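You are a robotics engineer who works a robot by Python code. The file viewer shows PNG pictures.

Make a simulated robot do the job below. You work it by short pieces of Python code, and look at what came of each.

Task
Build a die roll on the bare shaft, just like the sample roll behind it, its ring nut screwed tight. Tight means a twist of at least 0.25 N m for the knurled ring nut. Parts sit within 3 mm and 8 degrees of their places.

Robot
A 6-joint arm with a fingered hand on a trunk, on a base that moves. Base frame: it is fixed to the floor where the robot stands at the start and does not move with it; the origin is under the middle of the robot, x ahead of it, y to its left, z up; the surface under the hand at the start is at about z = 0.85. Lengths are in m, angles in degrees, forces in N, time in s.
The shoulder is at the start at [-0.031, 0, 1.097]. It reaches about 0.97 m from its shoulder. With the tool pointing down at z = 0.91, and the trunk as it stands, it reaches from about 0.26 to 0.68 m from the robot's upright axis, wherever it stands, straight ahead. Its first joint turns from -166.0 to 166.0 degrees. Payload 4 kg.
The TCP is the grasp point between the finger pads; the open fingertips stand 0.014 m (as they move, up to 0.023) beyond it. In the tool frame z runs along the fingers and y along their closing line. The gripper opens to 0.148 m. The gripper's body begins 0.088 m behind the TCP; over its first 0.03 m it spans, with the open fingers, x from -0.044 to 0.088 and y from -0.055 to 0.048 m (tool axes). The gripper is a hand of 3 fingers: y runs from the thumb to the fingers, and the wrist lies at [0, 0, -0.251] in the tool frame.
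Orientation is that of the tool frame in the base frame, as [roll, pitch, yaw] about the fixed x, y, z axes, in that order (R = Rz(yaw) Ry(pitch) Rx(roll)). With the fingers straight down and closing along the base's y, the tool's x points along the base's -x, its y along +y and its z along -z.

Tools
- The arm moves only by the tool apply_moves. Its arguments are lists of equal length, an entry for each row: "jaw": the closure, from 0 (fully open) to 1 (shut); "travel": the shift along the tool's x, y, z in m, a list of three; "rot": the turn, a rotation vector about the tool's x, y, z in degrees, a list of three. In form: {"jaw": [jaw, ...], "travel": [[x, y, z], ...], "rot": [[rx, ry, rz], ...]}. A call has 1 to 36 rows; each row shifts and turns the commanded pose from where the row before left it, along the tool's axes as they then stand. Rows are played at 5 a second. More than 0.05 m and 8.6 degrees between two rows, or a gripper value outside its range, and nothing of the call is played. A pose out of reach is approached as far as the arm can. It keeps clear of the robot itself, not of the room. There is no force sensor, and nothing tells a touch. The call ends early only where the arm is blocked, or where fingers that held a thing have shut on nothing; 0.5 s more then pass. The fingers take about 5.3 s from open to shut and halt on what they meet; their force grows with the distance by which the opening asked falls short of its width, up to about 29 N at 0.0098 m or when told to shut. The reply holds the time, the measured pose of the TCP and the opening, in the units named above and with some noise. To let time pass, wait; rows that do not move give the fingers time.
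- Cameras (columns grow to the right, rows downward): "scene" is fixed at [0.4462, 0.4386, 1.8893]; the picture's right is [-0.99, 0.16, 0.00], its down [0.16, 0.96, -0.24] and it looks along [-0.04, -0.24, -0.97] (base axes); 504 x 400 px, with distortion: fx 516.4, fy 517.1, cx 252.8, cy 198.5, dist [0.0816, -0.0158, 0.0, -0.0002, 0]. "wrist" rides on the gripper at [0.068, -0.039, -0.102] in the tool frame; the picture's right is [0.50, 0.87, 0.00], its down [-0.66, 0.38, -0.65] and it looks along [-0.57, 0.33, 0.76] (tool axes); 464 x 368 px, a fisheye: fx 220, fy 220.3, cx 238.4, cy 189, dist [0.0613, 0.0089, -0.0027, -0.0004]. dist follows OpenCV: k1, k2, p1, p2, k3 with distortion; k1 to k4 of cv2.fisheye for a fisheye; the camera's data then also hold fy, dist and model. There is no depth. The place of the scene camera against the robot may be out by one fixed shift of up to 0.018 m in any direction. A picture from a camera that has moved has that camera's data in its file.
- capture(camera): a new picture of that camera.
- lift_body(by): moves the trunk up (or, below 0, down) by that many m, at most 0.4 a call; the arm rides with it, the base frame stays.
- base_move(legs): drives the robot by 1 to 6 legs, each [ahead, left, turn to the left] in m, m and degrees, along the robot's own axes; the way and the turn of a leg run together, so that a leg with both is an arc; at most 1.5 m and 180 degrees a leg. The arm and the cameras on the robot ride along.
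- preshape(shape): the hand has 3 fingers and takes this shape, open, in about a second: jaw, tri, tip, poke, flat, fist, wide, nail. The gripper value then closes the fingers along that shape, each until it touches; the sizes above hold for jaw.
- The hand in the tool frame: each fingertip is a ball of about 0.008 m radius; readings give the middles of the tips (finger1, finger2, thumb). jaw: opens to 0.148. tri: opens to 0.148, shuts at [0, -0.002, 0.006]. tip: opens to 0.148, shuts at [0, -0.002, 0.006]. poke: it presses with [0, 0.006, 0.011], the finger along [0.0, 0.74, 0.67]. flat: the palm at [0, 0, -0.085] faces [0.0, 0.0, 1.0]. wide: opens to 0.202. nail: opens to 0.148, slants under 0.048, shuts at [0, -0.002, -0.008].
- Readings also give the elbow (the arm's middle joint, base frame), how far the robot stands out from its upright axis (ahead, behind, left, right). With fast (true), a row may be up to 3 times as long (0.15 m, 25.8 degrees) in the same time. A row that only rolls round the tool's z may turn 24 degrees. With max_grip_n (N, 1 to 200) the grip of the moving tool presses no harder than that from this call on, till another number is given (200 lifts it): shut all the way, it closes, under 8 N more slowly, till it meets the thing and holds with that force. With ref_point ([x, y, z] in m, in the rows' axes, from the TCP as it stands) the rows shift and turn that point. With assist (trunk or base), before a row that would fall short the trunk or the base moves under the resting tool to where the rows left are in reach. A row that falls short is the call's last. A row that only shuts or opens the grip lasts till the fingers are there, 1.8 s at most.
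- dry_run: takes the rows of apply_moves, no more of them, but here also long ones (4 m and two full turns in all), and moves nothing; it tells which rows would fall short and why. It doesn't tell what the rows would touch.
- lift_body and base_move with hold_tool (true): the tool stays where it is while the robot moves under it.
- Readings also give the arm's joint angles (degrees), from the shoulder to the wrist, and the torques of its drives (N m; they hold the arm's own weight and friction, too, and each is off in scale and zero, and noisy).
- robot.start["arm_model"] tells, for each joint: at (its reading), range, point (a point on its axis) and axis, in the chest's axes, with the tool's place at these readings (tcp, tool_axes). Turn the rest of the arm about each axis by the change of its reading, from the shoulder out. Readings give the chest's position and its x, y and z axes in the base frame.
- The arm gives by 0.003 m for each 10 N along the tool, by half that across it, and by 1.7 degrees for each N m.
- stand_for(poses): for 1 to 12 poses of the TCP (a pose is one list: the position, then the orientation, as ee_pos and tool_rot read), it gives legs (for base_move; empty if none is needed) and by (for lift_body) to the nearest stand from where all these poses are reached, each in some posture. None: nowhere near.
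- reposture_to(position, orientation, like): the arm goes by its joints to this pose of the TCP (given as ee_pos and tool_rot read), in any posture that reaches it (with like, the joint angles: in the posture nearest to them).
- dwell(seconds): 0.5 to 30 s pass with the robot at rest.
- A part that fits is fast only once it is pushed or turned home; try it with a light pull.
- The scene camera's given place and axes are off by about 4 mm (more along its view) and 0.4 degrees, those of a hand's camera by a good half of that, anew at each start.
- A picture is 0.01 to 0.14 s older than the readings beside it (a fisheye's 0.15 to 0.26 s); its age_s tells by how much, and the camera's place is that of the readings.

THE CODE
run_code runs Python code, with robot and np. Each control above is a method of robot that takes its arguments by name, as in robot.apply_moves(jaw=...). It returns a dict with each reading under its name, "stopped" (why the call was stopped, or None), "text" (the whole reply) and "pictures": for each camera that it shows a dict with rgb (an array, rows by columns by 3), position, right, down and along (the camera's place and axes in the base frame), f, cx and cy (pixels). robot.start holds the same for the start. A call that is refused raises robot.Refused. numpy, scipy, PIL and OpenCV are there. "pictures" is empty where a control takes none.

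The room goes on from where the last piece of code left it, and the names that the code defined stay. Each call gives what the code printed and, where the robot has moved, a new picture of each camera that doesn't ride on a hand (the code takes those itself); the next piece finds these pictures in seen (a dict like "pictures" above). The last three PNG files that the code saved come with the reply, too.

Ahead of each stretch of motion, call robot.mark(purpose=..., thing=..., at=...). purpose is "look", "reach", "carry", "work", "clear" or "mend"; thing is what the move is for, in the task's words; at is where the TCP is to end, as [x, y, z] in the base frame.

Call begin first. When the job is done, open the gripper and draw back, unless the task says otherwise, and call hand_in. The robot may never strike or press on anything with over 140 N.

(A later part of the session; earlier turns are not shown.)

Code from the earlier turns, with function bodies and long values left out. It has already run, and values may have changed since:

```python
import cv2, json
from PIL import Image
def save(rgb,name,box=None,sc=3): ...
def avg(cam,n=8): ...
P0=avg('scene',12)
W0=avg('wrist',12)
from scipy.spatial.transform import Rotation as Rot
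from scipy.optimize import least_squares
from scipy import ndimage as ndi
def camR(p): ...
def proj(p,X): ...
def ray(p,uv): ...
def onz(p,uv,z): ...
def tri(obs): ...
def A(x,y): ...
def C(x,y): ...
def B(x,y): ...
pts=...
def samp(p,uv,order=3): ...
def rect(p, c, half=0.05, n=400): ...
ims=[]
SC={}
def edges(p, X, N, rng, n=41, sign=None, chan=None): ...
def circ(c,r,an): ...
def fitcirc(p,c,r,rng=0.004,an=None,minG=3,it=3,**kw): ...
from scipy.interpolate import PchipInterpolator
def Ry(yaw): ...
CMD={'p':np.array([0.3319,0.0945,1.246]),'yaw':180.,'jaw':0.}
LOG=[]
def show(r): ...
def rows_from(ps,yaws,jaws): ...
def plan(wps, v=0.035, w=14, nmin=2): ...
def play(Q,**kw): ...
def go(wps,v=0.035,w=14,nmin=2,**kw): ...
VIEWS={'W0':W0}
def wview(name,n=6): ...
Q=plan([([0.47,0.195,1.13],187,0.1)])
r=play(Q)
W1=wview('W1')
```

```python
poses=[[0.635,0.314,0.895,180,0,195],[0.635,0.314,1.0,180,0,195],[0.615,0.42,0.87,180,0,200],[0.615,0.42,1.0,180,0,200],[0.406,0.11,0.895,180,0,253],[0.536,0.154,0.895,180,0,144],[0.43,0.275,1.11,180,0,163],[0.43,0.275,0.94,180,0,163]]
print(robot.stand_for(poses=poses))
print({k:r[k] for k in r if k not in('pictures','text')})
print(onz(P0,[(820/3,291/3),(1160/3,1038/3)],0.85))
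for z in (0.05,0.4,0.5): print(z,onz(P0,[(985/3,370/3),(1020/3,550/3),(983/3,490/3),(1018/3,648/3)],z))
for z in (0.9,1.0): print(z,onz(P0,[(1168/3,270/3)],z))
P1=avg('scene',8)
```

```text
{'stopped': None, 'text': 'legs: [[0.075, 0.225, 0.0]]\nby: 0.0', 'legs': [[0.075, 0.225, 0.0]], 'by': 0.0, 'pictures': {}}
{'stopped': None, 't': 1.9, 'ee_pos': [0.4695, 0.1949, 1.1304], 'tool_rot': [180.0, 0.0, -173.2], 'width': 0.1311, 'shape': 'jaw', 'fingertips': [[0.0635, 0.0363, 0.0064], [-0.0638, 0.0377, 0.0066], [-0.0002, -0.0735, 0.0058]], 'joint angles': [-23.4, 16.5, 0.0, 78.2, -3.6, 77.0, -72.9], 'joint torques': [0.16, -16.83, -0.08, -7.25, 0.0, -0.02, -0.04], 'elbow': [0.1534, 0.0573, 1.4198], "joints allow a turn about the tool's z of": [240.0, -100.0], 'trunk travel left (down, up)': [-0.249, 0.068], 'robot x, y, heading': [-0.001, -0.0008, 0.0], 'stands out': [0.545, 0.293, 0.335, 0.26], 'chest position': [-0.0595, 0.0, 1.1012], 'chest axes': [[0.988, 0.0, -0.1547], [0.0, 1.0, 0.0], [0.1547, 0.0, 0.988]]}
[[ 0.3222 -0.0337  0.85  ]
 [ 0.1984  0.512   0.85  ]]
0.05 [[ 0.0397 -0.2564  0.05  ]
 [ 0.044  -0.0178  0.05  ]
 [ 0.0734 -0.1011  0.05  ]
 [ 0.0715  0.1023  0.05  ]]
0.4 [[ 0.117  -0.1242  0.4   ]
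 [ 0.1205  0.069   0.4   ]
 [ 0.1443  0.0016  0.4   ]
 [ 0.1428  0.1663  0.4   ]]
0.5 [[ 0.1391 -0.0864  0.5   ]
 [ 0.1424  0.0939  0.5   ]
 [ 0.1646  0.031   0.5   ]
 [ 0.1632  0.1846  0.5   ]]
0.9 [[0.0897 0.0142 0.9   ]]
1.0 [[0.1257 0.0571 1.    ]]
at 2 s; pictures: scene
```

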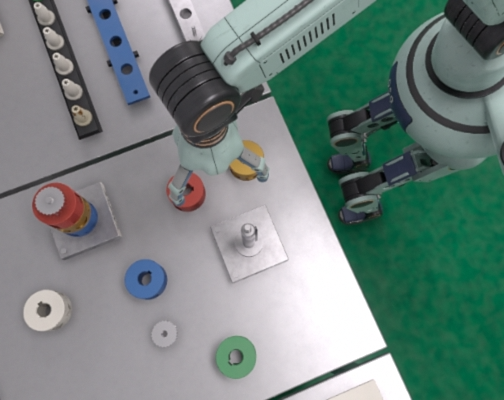

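```python
robot.mark(purpose='reach',thing='blue ring',at=[0.635,0.314,0.898])
r=robot.base_move(legs=[[0.042,0.217,13]],hold_tool=True)
print(r['text'])
W2=wview('W2'); save(W2['rgb'],'a.png',sc=3)
```

```text
t: 6.7
ee_pos: [0.4691, 0.195, 1.1301]
tool_rot: [179.9, -0.1, -172.8]
width: 0.1314
shape: jaw
fingertips: [[0.0635, 0.0363, 0.0064], [-0.065, 0.037, 0.0064], [-0.0002, -0.0735, 0.0058]]
joint angles: [17.0, 7.7, 0.0, 90.8, 2.8, 73.2, -101.7]
joint torques: [1.51, -14.26, -0.05, -7.2, -0.06, 0.02, -0.05]
elbow: [0.1294, 0.2184, 1.4453]
trunk travel left (down, up): [-0.249, 0.068]
robot x, y, heading: [0.016, 0.2198, 13.0]
stands out: [0.518, 0.293, 0.337, 0.26]
chest position: [-0.0416, 0.2056, 1.1025]
chest axes: [[0.9624, 0.2232, -0.1549], [-0.226, 0.9741, -0.0007], [0.1507, 0.0357, 0.9879]]
W2 [0.4059 0.1474 1.2334] [-0.6049  0.7963  0.0024] [ 0.518   0.3958 -0.7583]
at 7 s; pictures: scene, a.png
```

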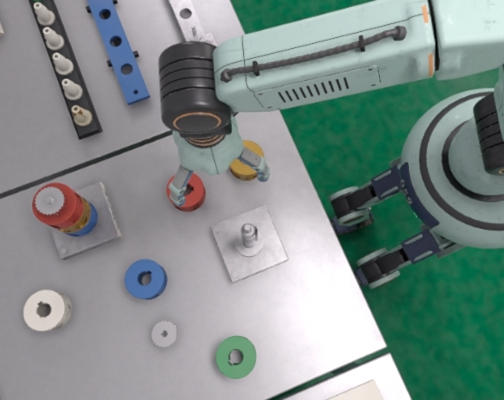

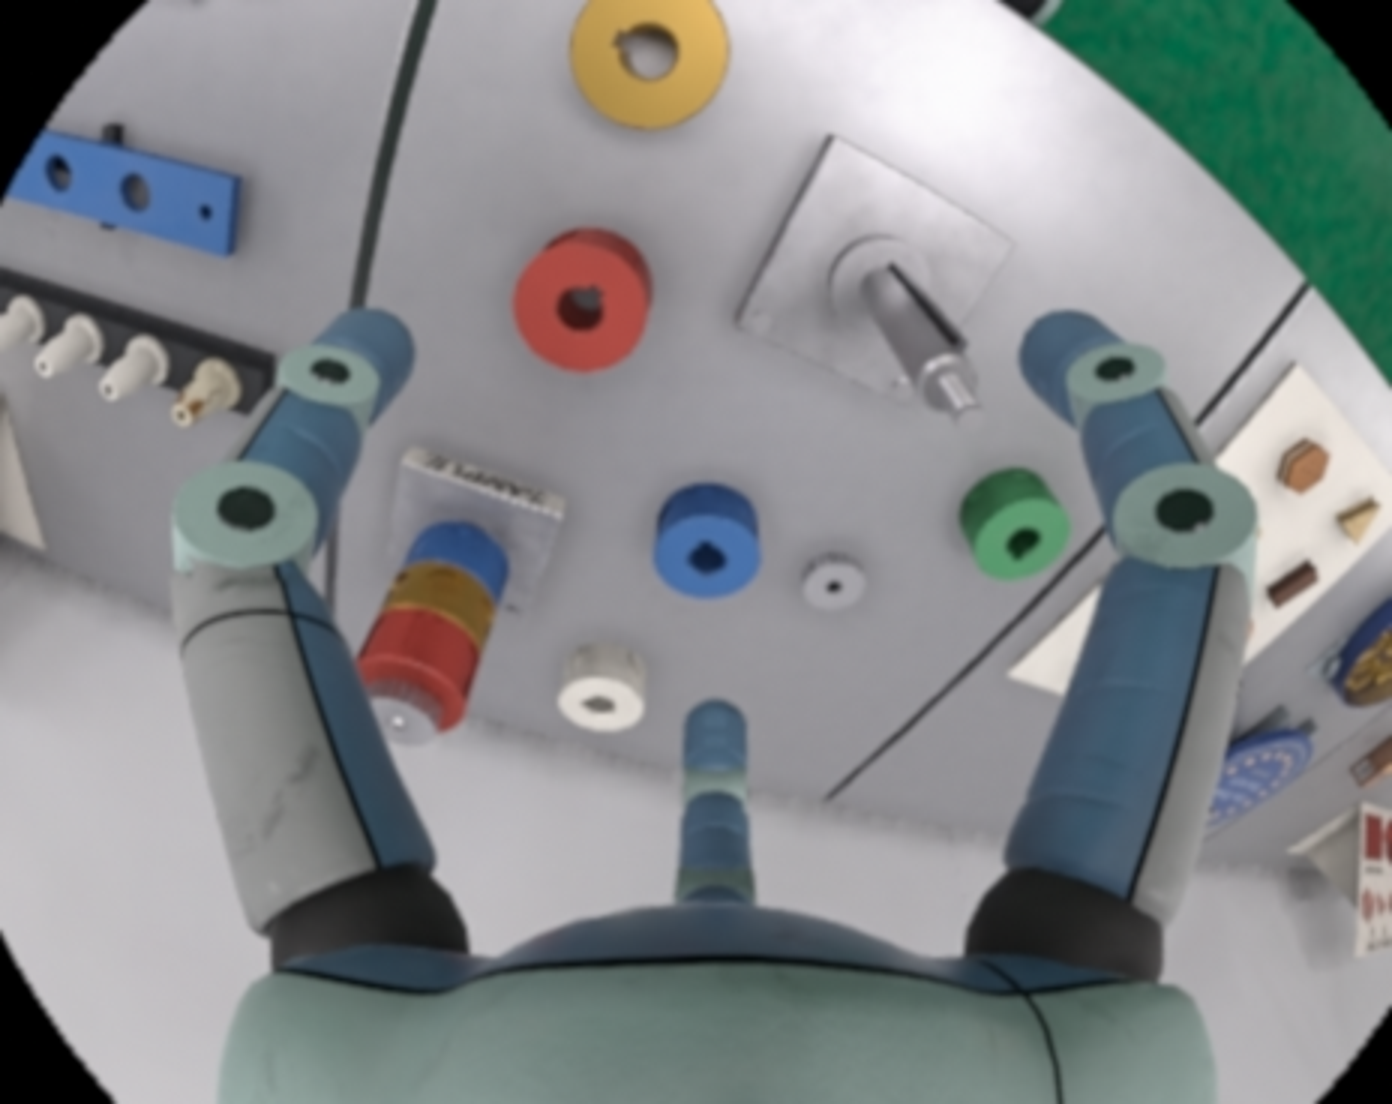

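```python
CMD['p']=np.array([0.4696,0.195,1.1303]); CMD['yaw']=187.1
robot.mark(purpose='reach',thing='blue ring',at=[0.635,0.314,0.965])
r=go([([0.58,0.275,1.06],192,0.18),([0.635,0.314,0.965],195,0.25)])
W3=wview('W3'); save(W3['rgb'],'a.png',sc=3)
```

```text
t 8.9 stop None pos [0.6338, 0.3129, 0.9642] rot [179.8, -0.2, -165.1] w 0.1091 cmd [0.635 0.314 0.965] 195.0 0.25
  tips [[0.0548, 0.0308, 0.0062], [-0.0553, 0.031, 0.006], [-0.0004, -0.0637, 0.0062]] q [4.4, 42.9, 0.0, 58.4, 1.0, 70.0, -96.6] tau [1.23, -23.63, -0.11, -7.19, 0.02, -0.02, -0.09]
W3 [0.5796 0.2586 1.0657] [-0.7075  0.7067  0.0057] [ 0.4588  0.4654 -0.757 ]
at 9 s; pictures: scene, a.png
```

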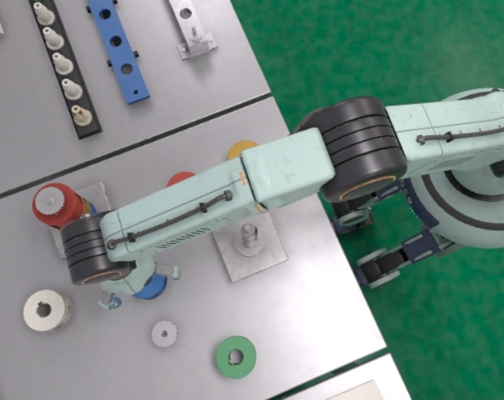

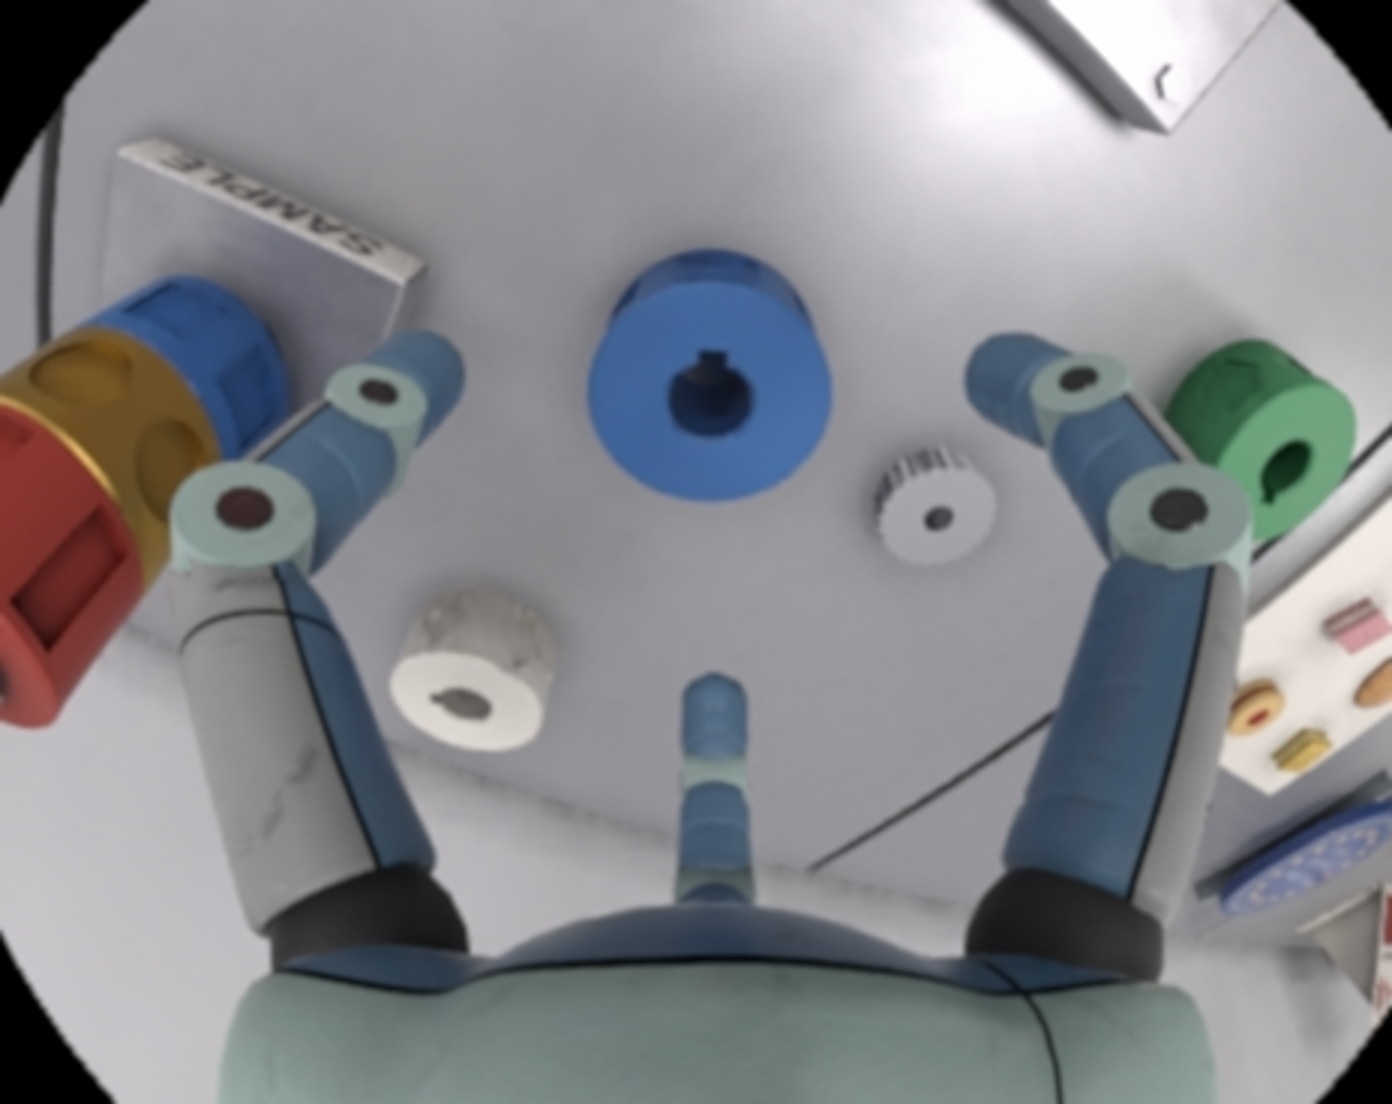

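```python
def samp(p,uv,lin=True):
    key='_spl' if lin else '_sp'
    if key not in p:
        im=p['rgb'].astype(float)
        if lin: im=255*(im/255)**2.2
        p[key]=[ndi.spline_filter(im[...,c],3,mode='nearest') for c in range(3)]
    return np.stack([ndi.map_coordinates(p[key][c],[uv[...,1],uv[...,0]],order=3,prefilter=False,mode='nearest') for c in range(3)],-1)
def rect(p,c,half=0.05,n=400):
    g=np.linspace(-half,half,n); xx,yy=np.meshgrid(g,-g)
    X=np.c_[xx.ravel()+c[0],yy.ravel()+c[1],np.full(n*n,c[2])]
    return np.clip(samp(p,proj(p,X),False).reshape(n,n,3),0,255)
VIEWS['P0']=P0
def corr(p,e,d=None):
    # e: (shift, rotvec) in camera axes; d: the same per view
    q=dict(p); M=camR(p); e=np.array(e)+(0 if d is None else np.array(d))
    q['position']=p['position']+e[:3]@M
    M2=Rot.from_rotvec(e[3:]).as_matrix().T@M
    q['right'],q['down'],q['along']=M2; return q
RING={'yellow':[0.409,0.111],'red':[0.537,0.155],'blue':[0.635,0.314],'green':[0.488,0.481],'white':[0.822,0.339]}
USE={'P0':list(RING),'W0':['yellow','red','blue','green'],'W1':list(RING),'W2':list(RING),'W3':['blue','white']}
for v in VIEWS.values(): samp(v,np.zeros((1,2))); samp(v,np.zeros((1,2)),False)
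OBS=[]
def inimg(p,uv): return (uv[:,0]>3)&(uv[:,1]>3)&(uv[:,0]<p['rgb'].shape[1]-4)&(uv[:,1]<p['rgb'].shape[0]-4)
for vn,ks in USE.items():
    p=VIEWS[vn]
    for k in ks:
        c=np.r_[RING[k],0.893] if vn!='P0' else SC[k]
        an=np.radians(np.arange(0,360,4.)); an=an[inimg(p,proj(p,circ(c,0.04,an)[0]))]
        a=fitcirc(p,c,0.037,0.005,an=an,minG=2,it=4); b=fitcirc(p,a[0],0.013,0.003,minG=2)
        print(vn,k,a[0],round(a[1],4),len(a[2]),round(a[3],5),'|',b[0],round(b[1],4),len(b[2]))
        OBS.append((vn,k,'out',a[2])); OBS.append((vn,k,'in',b[2]))
```

```text
P0 yellow [0.4055 0.105  0.893 ] 0.0371 79 0.00043 | [0.406  0.1059 0.893 ] 0.0144 77
P0 red [0.536 0.151 0.893] 0.037 70 0.00029 | [0.5355 0.1518 0.893 ] 0.0138 72
P0 blue [0.636  0.3134 0.893 ] 0.0373 74 0.00037 | [0.635  0.3134 0.893 ] 0.0137 79
P0 green [0.4854 0.4827 0.893 ] 0.0376 76 0.00044 | [0.4857 0.4824 0.893 ] 0.0141 85
P0 white [0.8238 0.3394 0.893 ] 0.037 85 0.00017 | [0.8237 0.3394 0.893 ] 0.0131 81
W0 yellow [0.4118 0.1133 0.893 ] 0.0367 84 0.00051 | [0.4103 0.1127 0.893 ] 0.0134 76
W0 red [0.5387 0.1566 0.893 ] 0.0364 81 0.00029 | [0.538 0.157 0.893] 0.0128 74
W0 blue [0.6364 0.3145 0.893 ] 0.0365 80 0.00041 | [0.6357 0.3147 0.893 ] 0.0123 79
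W0 green [0.4898 0.4815 0.893 ] 0.0362 77 0.00041 | [0.4898 0.4817 0.893 ] 0.0131 72
W1 yellow [0.4117 0.1143 0.893 ] 0.036 47 0.00043 | [0.4127 0.1138 0.893 ] 0.0139 78
W1 red [0.54   0.1569 0.893 ] 0.0363 73 0.00021 | [0.5391 0.157  0.893 ] 0.0131 76
W1 blue [0.6381 0.314  0.893 ] 0.0364 78 0.0003 | [0.6378 0.3145 0.893 ] 0.0129 68
W1 green [0.4917 0.4803 0.893 ] 0.0362 80 0.00041 | [0.4916 0.4801 0.893 ] 0.013 78
W1 white [0.8224 0.3381 0.893 ] 0.0362 90 0.00047 | [0.8217 0.3378 0.893 ] 0.0122 70
W2 yellow [0.4099 0.1134 0.893 ] 0.0371 56 0.00073 | [0.4118 0.1144 0.893 ] 0.014 81
W2 red [0.5389 0.158  0.893 ] 0.0364 75 0.00017 | [0.5381 0.158  0.893 ] 0.013 79
W2 blue [0.636  0.3152 0.893 ] 0.0364 77 0.00027 | [0.6361 0.3152 0.893 ] 0.0129 80
W2 green [0.49   0.4809 0.893 ] 0.0361 81 0.00047 | [0.4899 0.4811 0.893 ] 0.0131 75
W2 white [0.8195 0.3391 0.893 ] 0.0361 85 0.00052 | [0.819  0.3387 0.893 ] 0.0123 64
W3 blue [0.6375 0.3162 0.893 ] 0.0391 68 0.00103 | [0.6405 0.3184 0.893 ] 0.0125 79
W3 white [0.8204 0.3422 0.893 ] 0.0353 85 0.00034 | [0.8199 0.3418 0.893 ] 0.0123 67
at 9 s; pictures: none, as the robot has not moved
```

```python
def edgepx(p,X,T,N,rng=2.0,n=25,sign=None):
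    # search along the picture normal of the curve (tangent T, outward N)
    u=proj(p,X); t=proj(p,X+1e-4*T)-u; t/=np.linalg.norm(t,axis=1)[:,None]; m=np.c_[-t[:,1],t[:,0]]
    m*=np.sign(((proj(p,X+1e-4*N)-u)*m).sum(1))[:,None]
    ts=np.linspace(-rng,rng,n); I=samp(p,u[:,None,:]+m[:,None,:]*ts[None,:,None])
    G=np.gradient(I,axis=1)/(ts[1]-ts[0]); g=np.linalg.norm(G,axis=2) if sign is None else sign*G.sum(2)/1.7
    j=np.argmax(g,1); ok=(j>0)&(j<n-1)&inimg(p,u); j=np.clip(j,1,n-2); i=np.arange(len(X))
    a,b,c=g[i,j-1],g[i,j],g[i,j+1]; dj=np.clip(0.5*(a-c)/(a-2*b+c-1e-9),-1,1)
    return u+m*(ts[j]+dj*(ts[1]-ts[0]))[:,None],m,b*ok
PAR={'ew':np.zeros(6),'es':np.zeros(6),'zt':np.array([0.891]),'z0':np.array([0.849]),'R':np.array([0.0365]),'r':np.array([0.0133]),'bias':np.zeros(2)}
for k in RING: PAR[k]=np.array(RING[k],float)
PAR['yellow'][:]=[0.411,0.114];PAR['red'][:]=[0.539,0.157];PAR['blue'][:]=[0.639,0.316];PAR['green'][:]=[0.49,0.481]
PRI={'ew':np.r_[[0.0025]*3,[0.004]*3],'es':np.r_[[0.012]*3,[0.007]*3],'bias':np.array([0.3,0.3])}
def addview(vn):
    PAR['d'+vn]=np.zeros(6); PRI['d'+vn]=np.r_[[0.0006]*3,[0.0015]*3]; samp(VIEWS[vn],np.zeros((1,2))); samp(VIEWS[vn],np.zeros((1,2)),False)
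for vn in('W0','W1','W2','W3'): addview(vn)
def cam(vn,P=None):
    P=P or PAR; p=VIEWS[vn]
    return corr(p,P['es']) if p['model']!='fisheye' else corr(p,P['ew'],P.get('d'+vn))
def geo(P,k,kind,an):
    z=P['z0'][0] if kind=='bot' else P['zt'][0]; r=P['r'][0] if kind=='in' else P['R'][0]
    return circ(np.r_[P[k],z],r,an)
def solve(obs,keys=None,fs=0.3,wt=1/0.5):
    keys=keys or list(PAR); sz=[len(PAR[k]) for k in keys]; ix=np.r_[0,np.cumsum(sz)]
    def un(x): 
        P=dict(PAR); P.update({k:x[ix[i]:ix[i+1]] for i,k in enumerate(keys)}); return P
    def f(x):
        P=un(x); cs={}; R=[]
        for vn,fn,uv,m,sg in obs:
            if vn not in cs: cs[vn]=cam(vn,P)
            e=((proj(cs[vn],fn(P))-uv)*m).sum(1)+sg*P['bias'][int(cs[vn]['model']=='fisheye')]
            R.append(wt*np.sign(e)*fs*np.sqrt(np.log1p((e/fs)**2)))
        return np.concatenate(R+[P[k]/PRI[k] for k in keys if k in PRI])
    s=least_squares(f,np.concatenate([PAR[k] for k in keys]),x_scale=0.001,max_nfev=25)
    PAR.update(un(s.x)); sd=np.sqrt(np.diag(np.linalg.pinv(s.jac.T@s.jac)))
    return {k:sd[ix[i]:ix[i+1]] for i,k in enumerate(keys)},np.sqrt(np.mean(s.fun**2))/wt
def ringobs(vn,k,rng):
    p=cam(vn); out=[]; an=np.radians(np.arange(0,360,6.))
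    Xt,N=geo(PAR,k,'out',an); Xb,_=geo(PAR,k,'bot',an); T=np.c_[-N[:,1],N[:,0],0*an]
    face=((p['position']-Xt)*N).sum(1)>0
    uv,m,g=edgepx(p,Xt,T,N,rng); th=((proj(p,Xb)-proj(p,Xt))*m).sum(1)
    def add(kind,ok,uv,m,sg):
        if ok.sum(): out.append((vn,(lambda P,a=an[ok],kind=kind:geo(P,k,kind,a)[0]),uv[ok],m[ok],sg))
    add('out',~face&(g>3),uv,m,1)
    uv,m,g=edgepx(p,Xt,T,N,rng,sign=-1); add('out',face&(th>4.5)&(g>3),uv,m,0)
    uv,m,g=edgepx(p,Xb,T,N,rng); 
    if k!='white': add('bot',face&(th>3)&(g>3),uv,m,1)
    uv,m,g=edgepx(p,geo(PAR,k,'in',an)[0],T,N,rng); add('in',(g>3)&(np.abs((np.degrees(an)-KW[k]+180)%360-180)>30),uv,m,0)
    return out
KW={'yellow':283,'red':174,'blue':225,'green':38,'white':297}
# start from hole centres
ob0=[]
for vn,k,kind,uv in OBS:
    if kind=='in':
        Q=onz(VIEWS[vn],uv,0.893); s=least_squares(lambda x:np.hypot(Q[:,0]-x[0],Q[:,1]-x[1])-x[2],np.r_[Q.mean(0)[:2],0.013]); u=proj(VIEWS[vn],np.r_[s.x[:2],0.893])
        ob0.append((vn,(lambda P,k=k:np.array([np.r_[P[k],P['zt']]]*2)),np.vstack([u,u]),np.eye(2),0))
print(solve(ob0,[k for k in PAR if k not in('z0','R','r','bias')],fs=2)[1])
for rng in(2.5,1.5,1.2):
    ROBS=[o for vn,ks in USE.items() for k in ks for o in ringobs(vn,k,rng)]
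    sd,rms=solve(ROBS); print(rms)
for k in PAR: print(k,PAR[k],sd[k])
```

```text
0.150073621052474
0.20848785337761655
0.20170254361143175
0.1968007659956247
ew [-0.0004 -0.0001 -0.0006 -0.0033  0.0028 -0.0013] [0.0024 0.0024 0.0024 0.0013 0.0018 0.0022]
es [-0.0022  0.0096  0.0062 -0.0016 -0.0035  0.0051] [0.0039 0.0047 0.003  0.0039 0.0033 0.0026]
zt [0.8857] [0.0026]
z0 [0.8459] [0.0027]
R [0.0369] [0.0001]
r [0.0132] [0.0001]
bias [0.2297 0.1986] [0.0686 0.0509]
yellow [0.4124 0.1146] [0.0024 0.0024]
red [0.5432 0.1594] [0.0024 0.0024]
blue [0.6432 0.3208] [0.0024 0.0024]
green [0.4929 0.4905] [0.0023 0.0023]
white [0.8319 0.3459] [0.0027 0.0026]
dW0 [ 0.     -0.0004 -0.0008  0.0005 -0.0005  0.0001] [0.0005 0.0005 0.0005 0.0011 0.0011 0.001 ]
dW1 [ 0.0003  0.0004  0.0008  0.0001  0.0024 -0.0005] [0.0004 0.0004 0.0004 0.001  0.001  0.0009]
dW2 [-0.0004  0.0003  0.0006 -0.0014 -0.0003  0.0004] [0.0004 0.0004 0.0004 0.001  0.001  0.0009]
dW3 [ 0.0001 -0.0003 -0.0007  0.0003 -0.0012 -0.0002] [0.0005 0.0005 0.0005 0.0012 0.0013 0.0012]
at 9 s; pictures: none, as the robot has not moved
```

```python
RD={'W0':robot.start,'W1':LOG[0][1],'W3':LOG[1][1],'W2':{'ee_pos':[0.4691,0.195,1.1301],'tool_rot':[179.9,-0.1,-172.8],'fingertips':[[0.0635,0.0363,0.0064],[-0.065,0.037,0.0064],[-0.0002,-0.0735,0.0058]]}}
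for vn,r_ in RD.items():
    R=Rot.from_euler('xyz',r_['tool_rot'],degrees=True).as_matrix(); p=VIEWS[vn]
    print(vn,R.T@(p['position']-r_['ee_pos']),(camR(p)@R).ravel())
CT=np.array([0.068,-0.0392,-0.102]); sa=0.6548; ca=np.sqrt(1-sa*sa); c30=np.sqrt(3)/2
MT=np.array([[0.5,c30,0],[-ca*c30,ca*0.5,-sa],[-sa*c30,sa*0.5,ca]])
def toolcam(vn,P=None):
    p=dict(VIEWS[vn]); p['position']=CT; p['right'],p['down'],p['along']=MT; return corr(p,(P or PAR)['ew'])
def overlay(p,curves,name,box=None,sc=4,col=(0,255,0)):
    im=Image.fromarray(np.clip(p['rgb'],0,255).astype(np.uint8)); box=box or (0,0,im.width,im.height); im=im.crop(box)
    a=np.array(im.resize((int(im.width*sc),int(im.height*sc)),Image.BICUBIC))
    for X in curves:
        for u in (proj(p,X) if np.shape(X)[-1]==3 else X): cv2.circle(a,(int(round((u[0]+.5-box[0])*sc-.5)),int(round((u[1]+.5-box[1])*sc-.5))),1,col,-1)
    if name: Image.fromarray(a).save(name)
    return a
def ballsil(p,c,r,n=40):
    d=np.array(c)-p['position']; L=np.linalg.norm(d); d/=L; a=np.cross(d,[0,0,1.]); a/=np.linalg.norm(a); b=np.cross(d,a); t=np.linspace(0,2*np.pi,n,endpoint=False)
    return c+r/np.sqrt(1-(r/L)**2)*(np.outer(np.cos(t),a)+np.outer(np.sin(t),b))
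for vn,f in(('W3','a.png'),('W0','b.png')):
    p=toolcam(vn); overlay(p,[ballsil(p,np.array(t),0.008) for t in RD[vn]['fingertips']],f,(80,70,400,270),5)
```

```text
W0 [ 0.068  -0.0376 -0.1029] [ 0.501   0.8655  0.0001 -0.6541  0.3787 -0.6548 -0.5667  0.328   0.7558]
W1 [ 0.069  -0.0394 -0.1013] [ 0.4994  0.8664  0.0007 -0.6545  0.3777 -0.655  -0.5677  0.3267  0.7556]
W3 [ 0.0667 -0.0382 -0.1014] [ 0.502   0.8649 -0.001  -0.6543  0.379  -0.6544 -0.5656  0.3291  0.7562]
W2 [ 0.0688 -0.0391 -0.1032] [ 0.5003  0.8658 -0.     -0.6562  0.3792 -0.6524 -0.5649  0.3264  0.7579]
at 9 s; pictures: a.png, b.png
```

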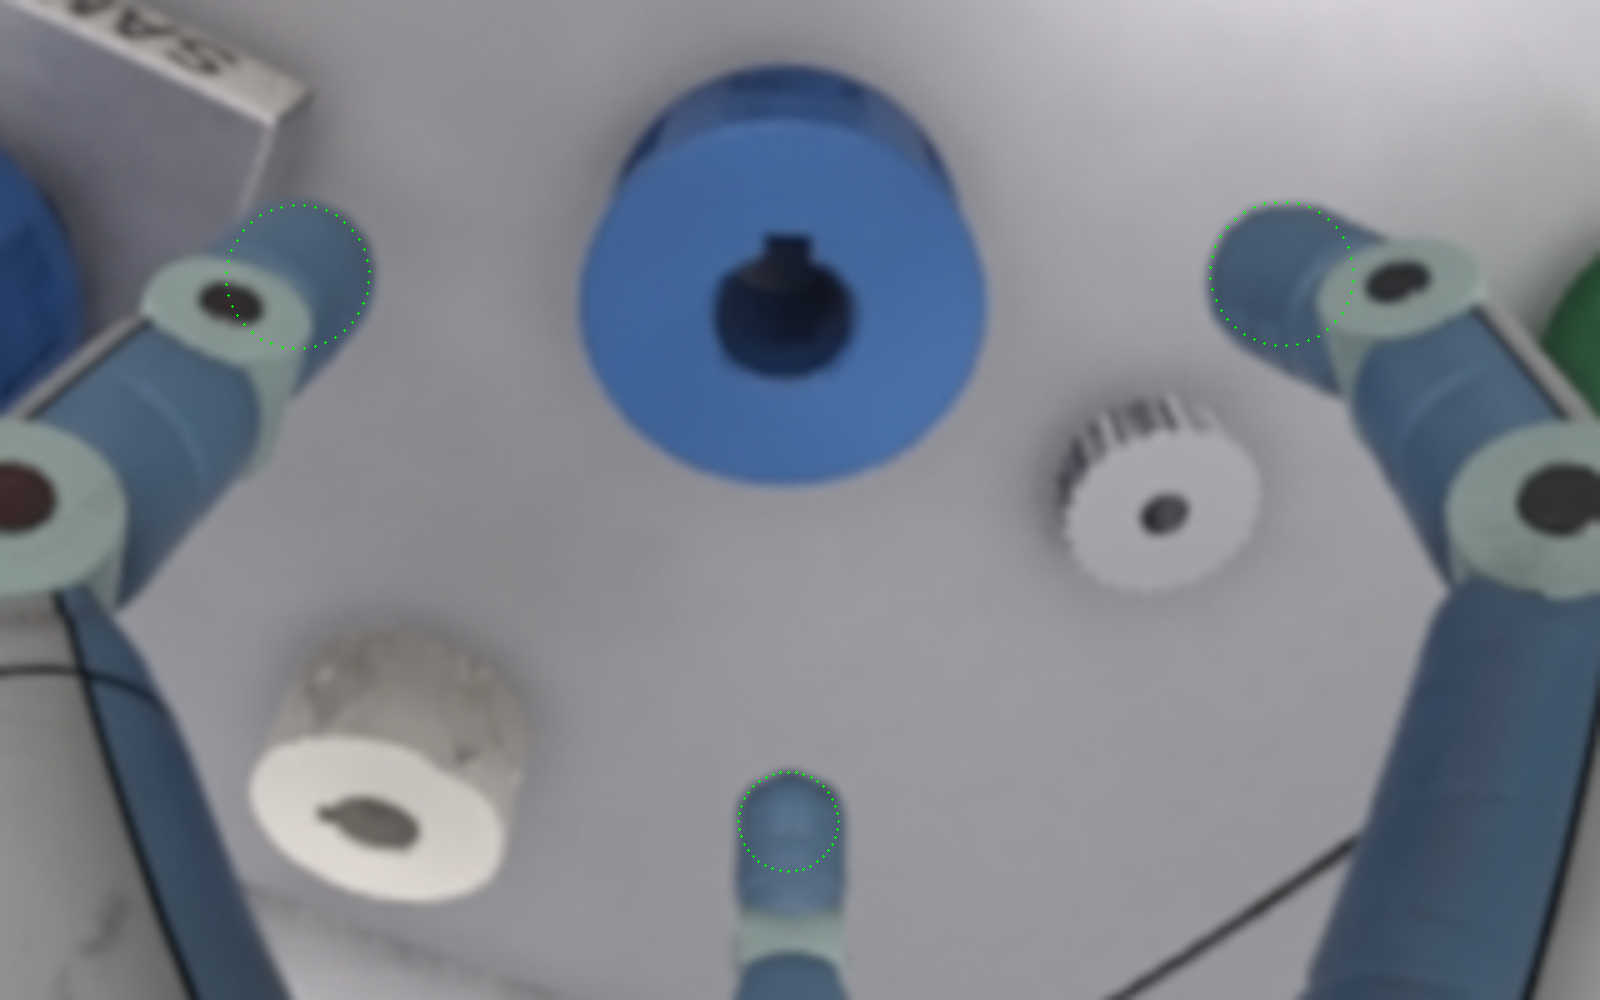

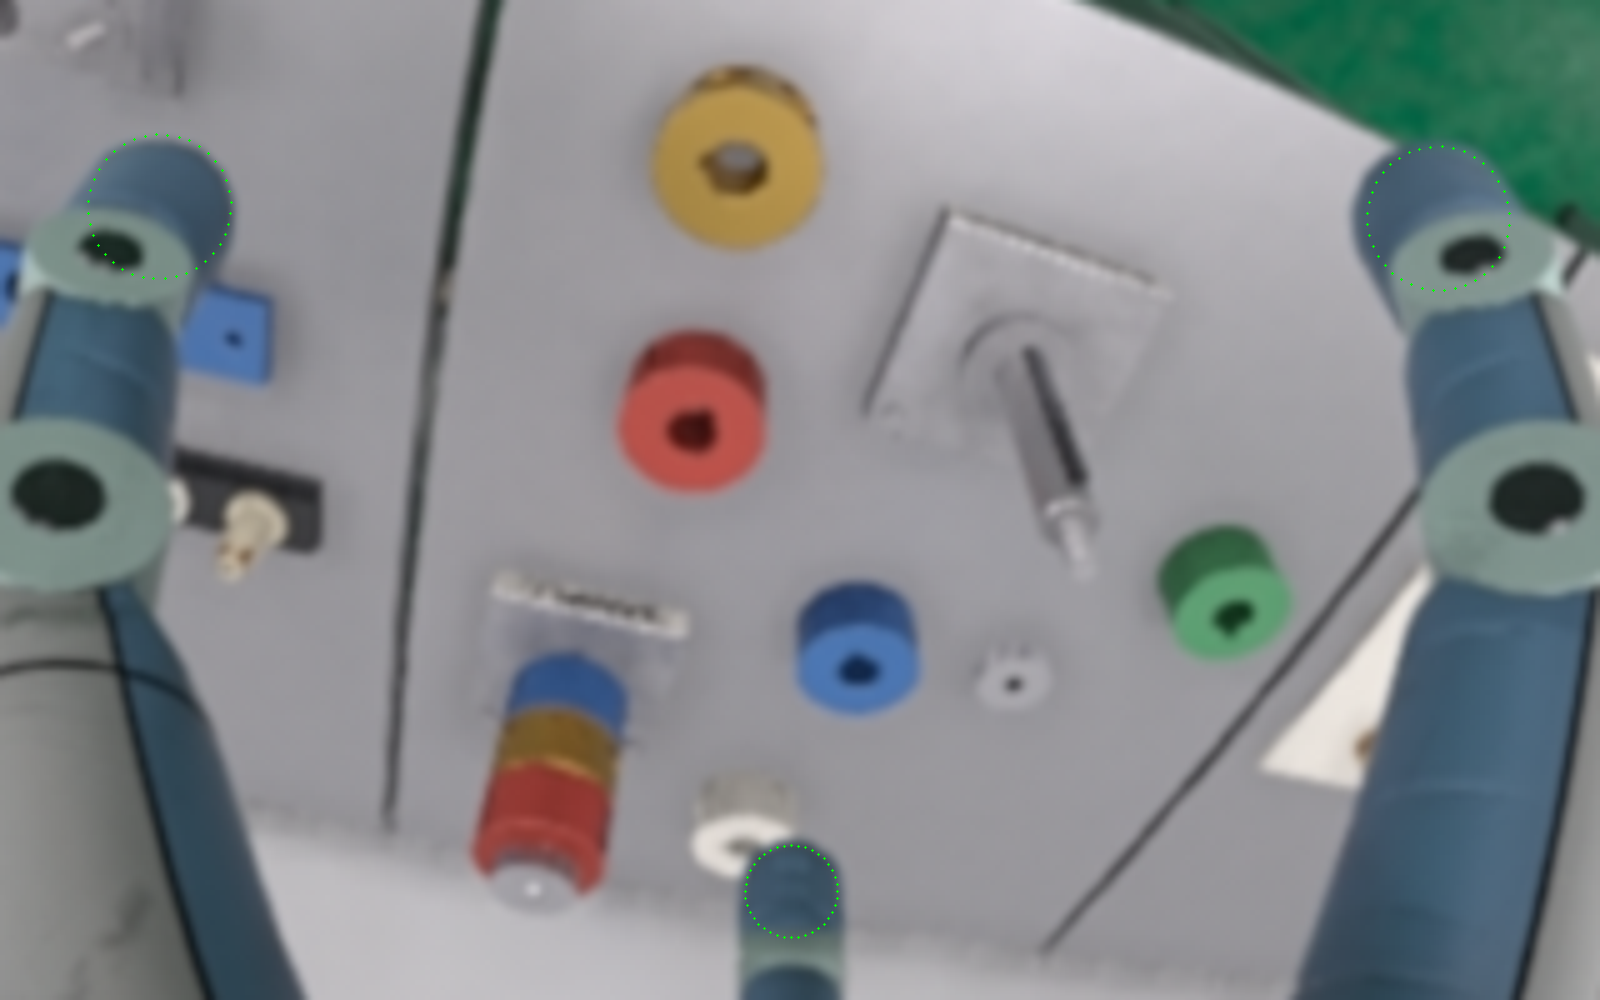

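```python
PRI['ew'][:3]=0.0008
sd,rms=solve(ROBS)
for k in ['ew','zt','z0']+list(RING): print(k,PAR[k])
def S(x,y): return (225+x/20-.5,210+y/20-.5)
def Wz(x,y): return (262+x/18-.5,120+y/18-.5)
def F(x,y): return (x/3-.5,y/3-.5)
for k,o in {'tip':[('P0',S(452,345)),('W0',Wz(628,1165)),('W1',F(966,412)),('W2',F(963,412))],
 'shoulder':[('P0',S(460,400)),('W0',Wz(580,995)),('W1',F(950,380)),('W2',F(948,381))],
 'collar':[('P0',S(478,660)),('W0',Wz(385,430)),('W1',F(880,281)),('W2',F(879,283))],
 'keytop':[('P0',S(615,368)),('W0',Wz(607,825)),('W1',F(960,338)),('W2',F(958,340))],
 'nut':[('P0',pts['nut'][0]),('W0',pts['nut'][1]),('W1',F(837,586)),('W3',F(938,518))],
 'stip':[('P0',pts['stip'][0]),('W0',pts['stip'][1]),('W1',F(399,721))],
 'pl1':[('P0',pts['pl1'][0]),('W1',F(833,133))],'pl2':[('P0',pts['pl2'][0]),('W1',F(1013,243))],'pl3':[('P0',pts['pl3'][0]),('W1',F(742,322))],'pl4':[('P0',C(497,940)),('W3',F(1168,132))]}.items():
    X,e=tri([(cam(v),u) for v,u in o]); print(k,X,np.linalg.norm(e,axis=1))
save(W1['rgb'],'a.png',(240,38,345,150),11)
save(W2['rgb'],'b.png',(240,38,345,150),11)
save(W3['rgb'],'c.png',(280,140,345,195),18)
```

```text
ew [-0.     -0.     -0.0001 -0.0032  0.0029 -0.0015]
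zt [0.8854]
z0 [0.8456]
yellow [0.4125 0.1152]
red [0.5433 0.16  ]
blue [0.6433 0.3214]
green [0.493 0.491]
white [0.8319 0.3465]
tip [0.4359 0.2836 1.0279] [0.0005 0.003  0.0014 0.0018]
shoulder [0.4347 0.2839 1.0017] [0.0007 0.0011 0.0007 0.0007]
collar [0.4353 0.2847 0.8703] [0.001  0.0018 0.0014 0.0012]
keytop [0.421  0.2808 0.9884] [0.0004 0.0005 0.0006 0.0003]
nut [0.6226 0.4278 0.8613] [0.0004 0.0008 0.0007 0.0006]
stip [0.7584 0.1812 1.0218] [0.0018 0.0011 0.0008]
pl1 [0.3905 0.2127 0.8594] [0. 0.]
pl2 [0.3654 0.3287 0.8644] [0.0009 0.0009]
pl3 [0.5043 0.2395 0.8656] [0.0017 0.0017]
pl4 [0.4795 0.3545 0.8659] [0.0006 0.0006]
at 9 s; pictures: a.png, b.png, c.png
```

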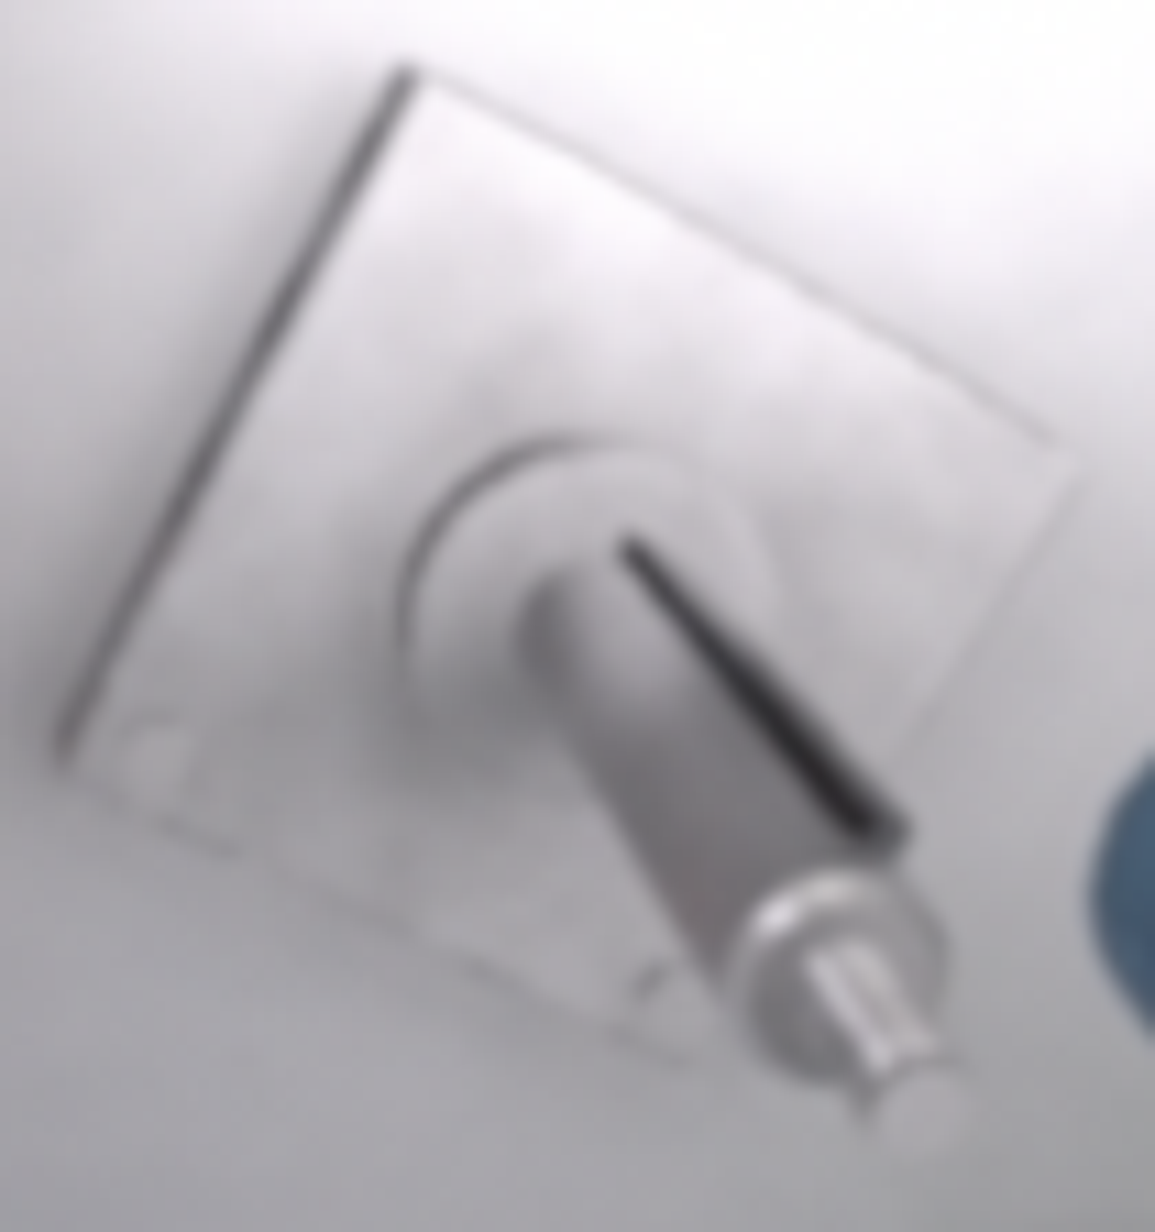

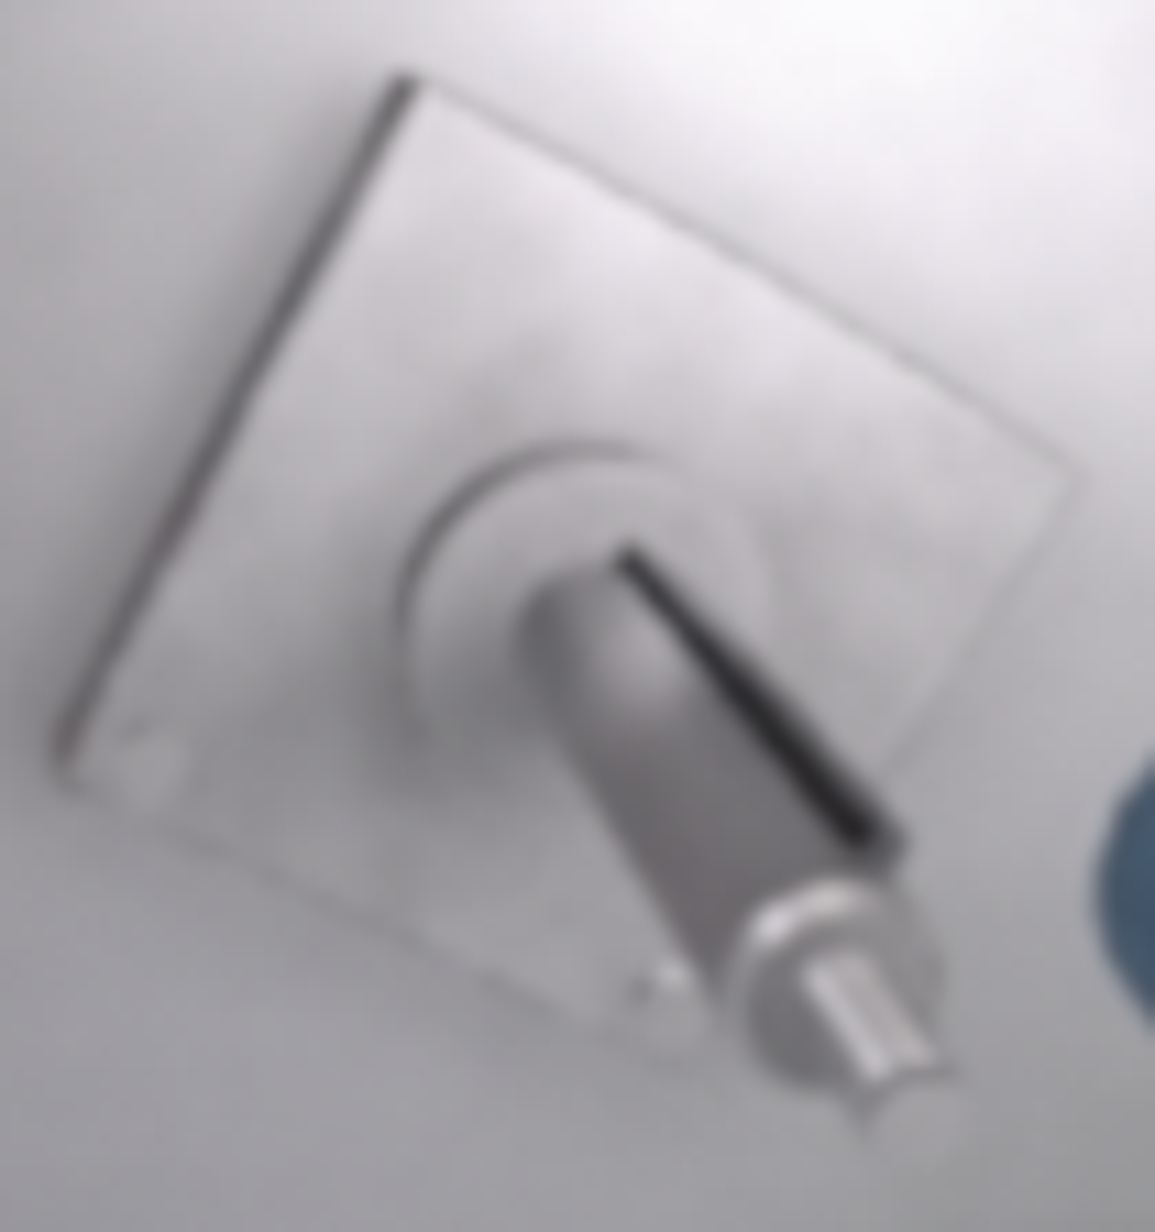

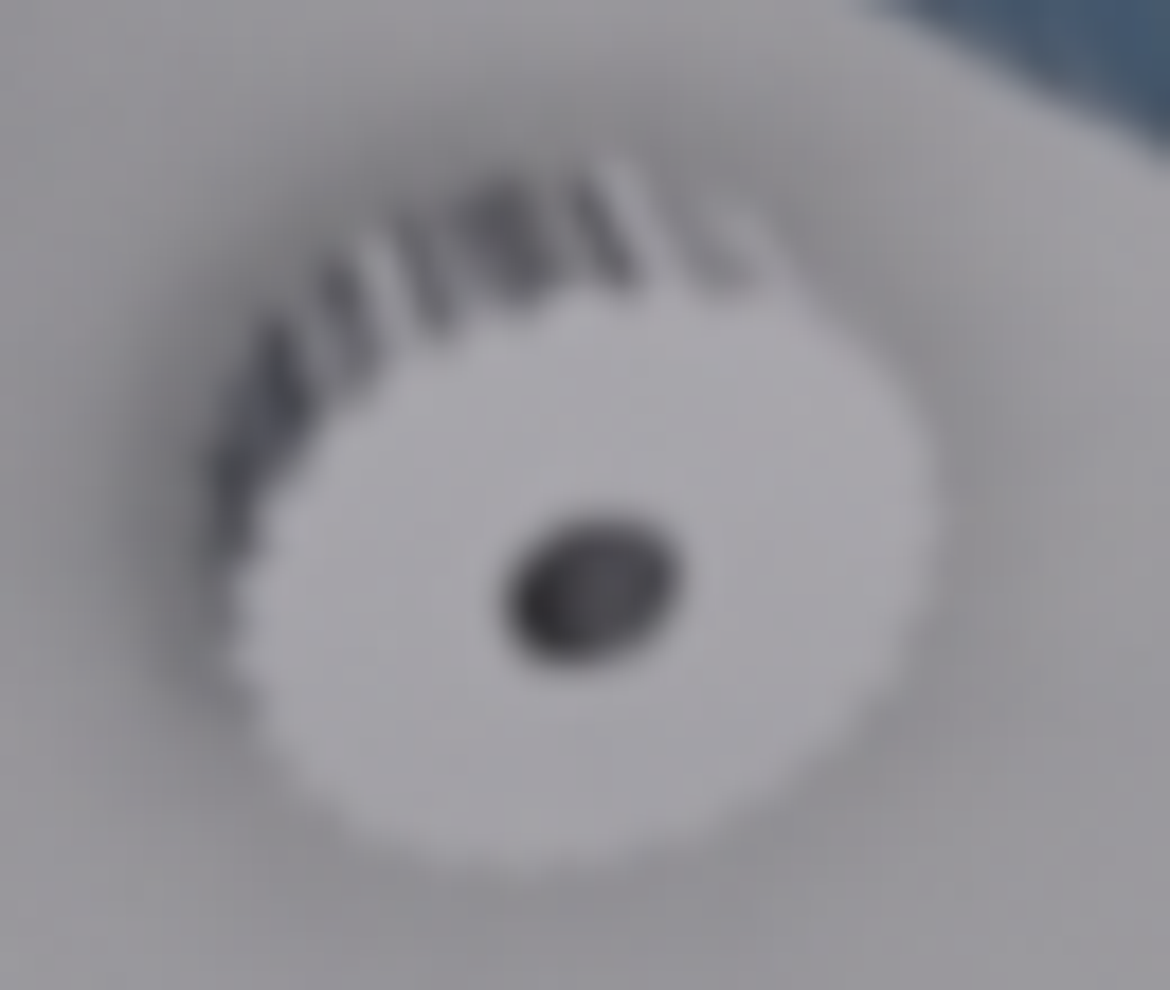

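```python
AN=np.radians(np.arange(0,360,8.))
def cc(c,z,r,an=AN): return circ(np.r_[c[:2],z],r,an)[0]
def line(a,b,n=20): return np.linspace(np.array(a,float),np.array(b,float),n)
def rz(a): return Rot.from_euler('z',a,degrees=True).as_matrix()
def shaftm(c,ka=192.7,zp=0.8655,zc=0.8755,zs=0.9955,zk=0.984,ztip=1.019):
    o=np.r_[c[:2],0]; R=rz(ka); L=[cc(c,zc,0.028),cc(c,zc,0.012),cc(c,zs-0.002,0.012),cc(c,zs,0.010),cc(c,zs,0.005),cc(c,ztip,0.005)]
    q=[(.06,.06),(.06,-.06),(-.06,-.06),(-.06,.06),(.06,.06)]
    for a,b in zip(q,q[1:]): L.append(line(o+R@[*a,zp],o+R@[*b,zp]))
    for s in(-1,1): L.append(line(o+R@[0.016,s*0.003,zc],o+R@[0.016,s*0.003,zk])); L.append(line(o+R@[0.012,s*0.003,zk],o+R@[0.016,s*0.003,zk],6))
    L.append(line(o+R@[0.016,-0.003,zk],o+R@[0.016,0.003,zk],6))
    return L
SH=np.array([0.435,0.284])
a=overlay(cam('W2'),shaftm(SH),None,(240,38,345,150),9); b=overlay(cam('P0'),shaftm(SH),None,(208,202,292,286),12)
Image.fromarray(np.hstack([a,b])).save('a.png')
SA=np.array([0.759,0.181])
sm=[cc(SA,z,0.037) for z in(0.8755,0.9155,0.9555,0.9955)]+[cc(SA,1.0115,0.024),cc(SA,1.019,0.005)]
overlay(cam('W3'),sm,'b.png',(0,70,120,260),6)
a=overlay(cam('W1'),sm,None,(105,160,185,256),10); b=overlay(cam('P0'),sm,None,(25,165,105,261),10)
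Image.fromarray(np.hstack([a,b])).save('c.png')
```

```text
at 9 s; pictures: a.png, b.png, c.png
```

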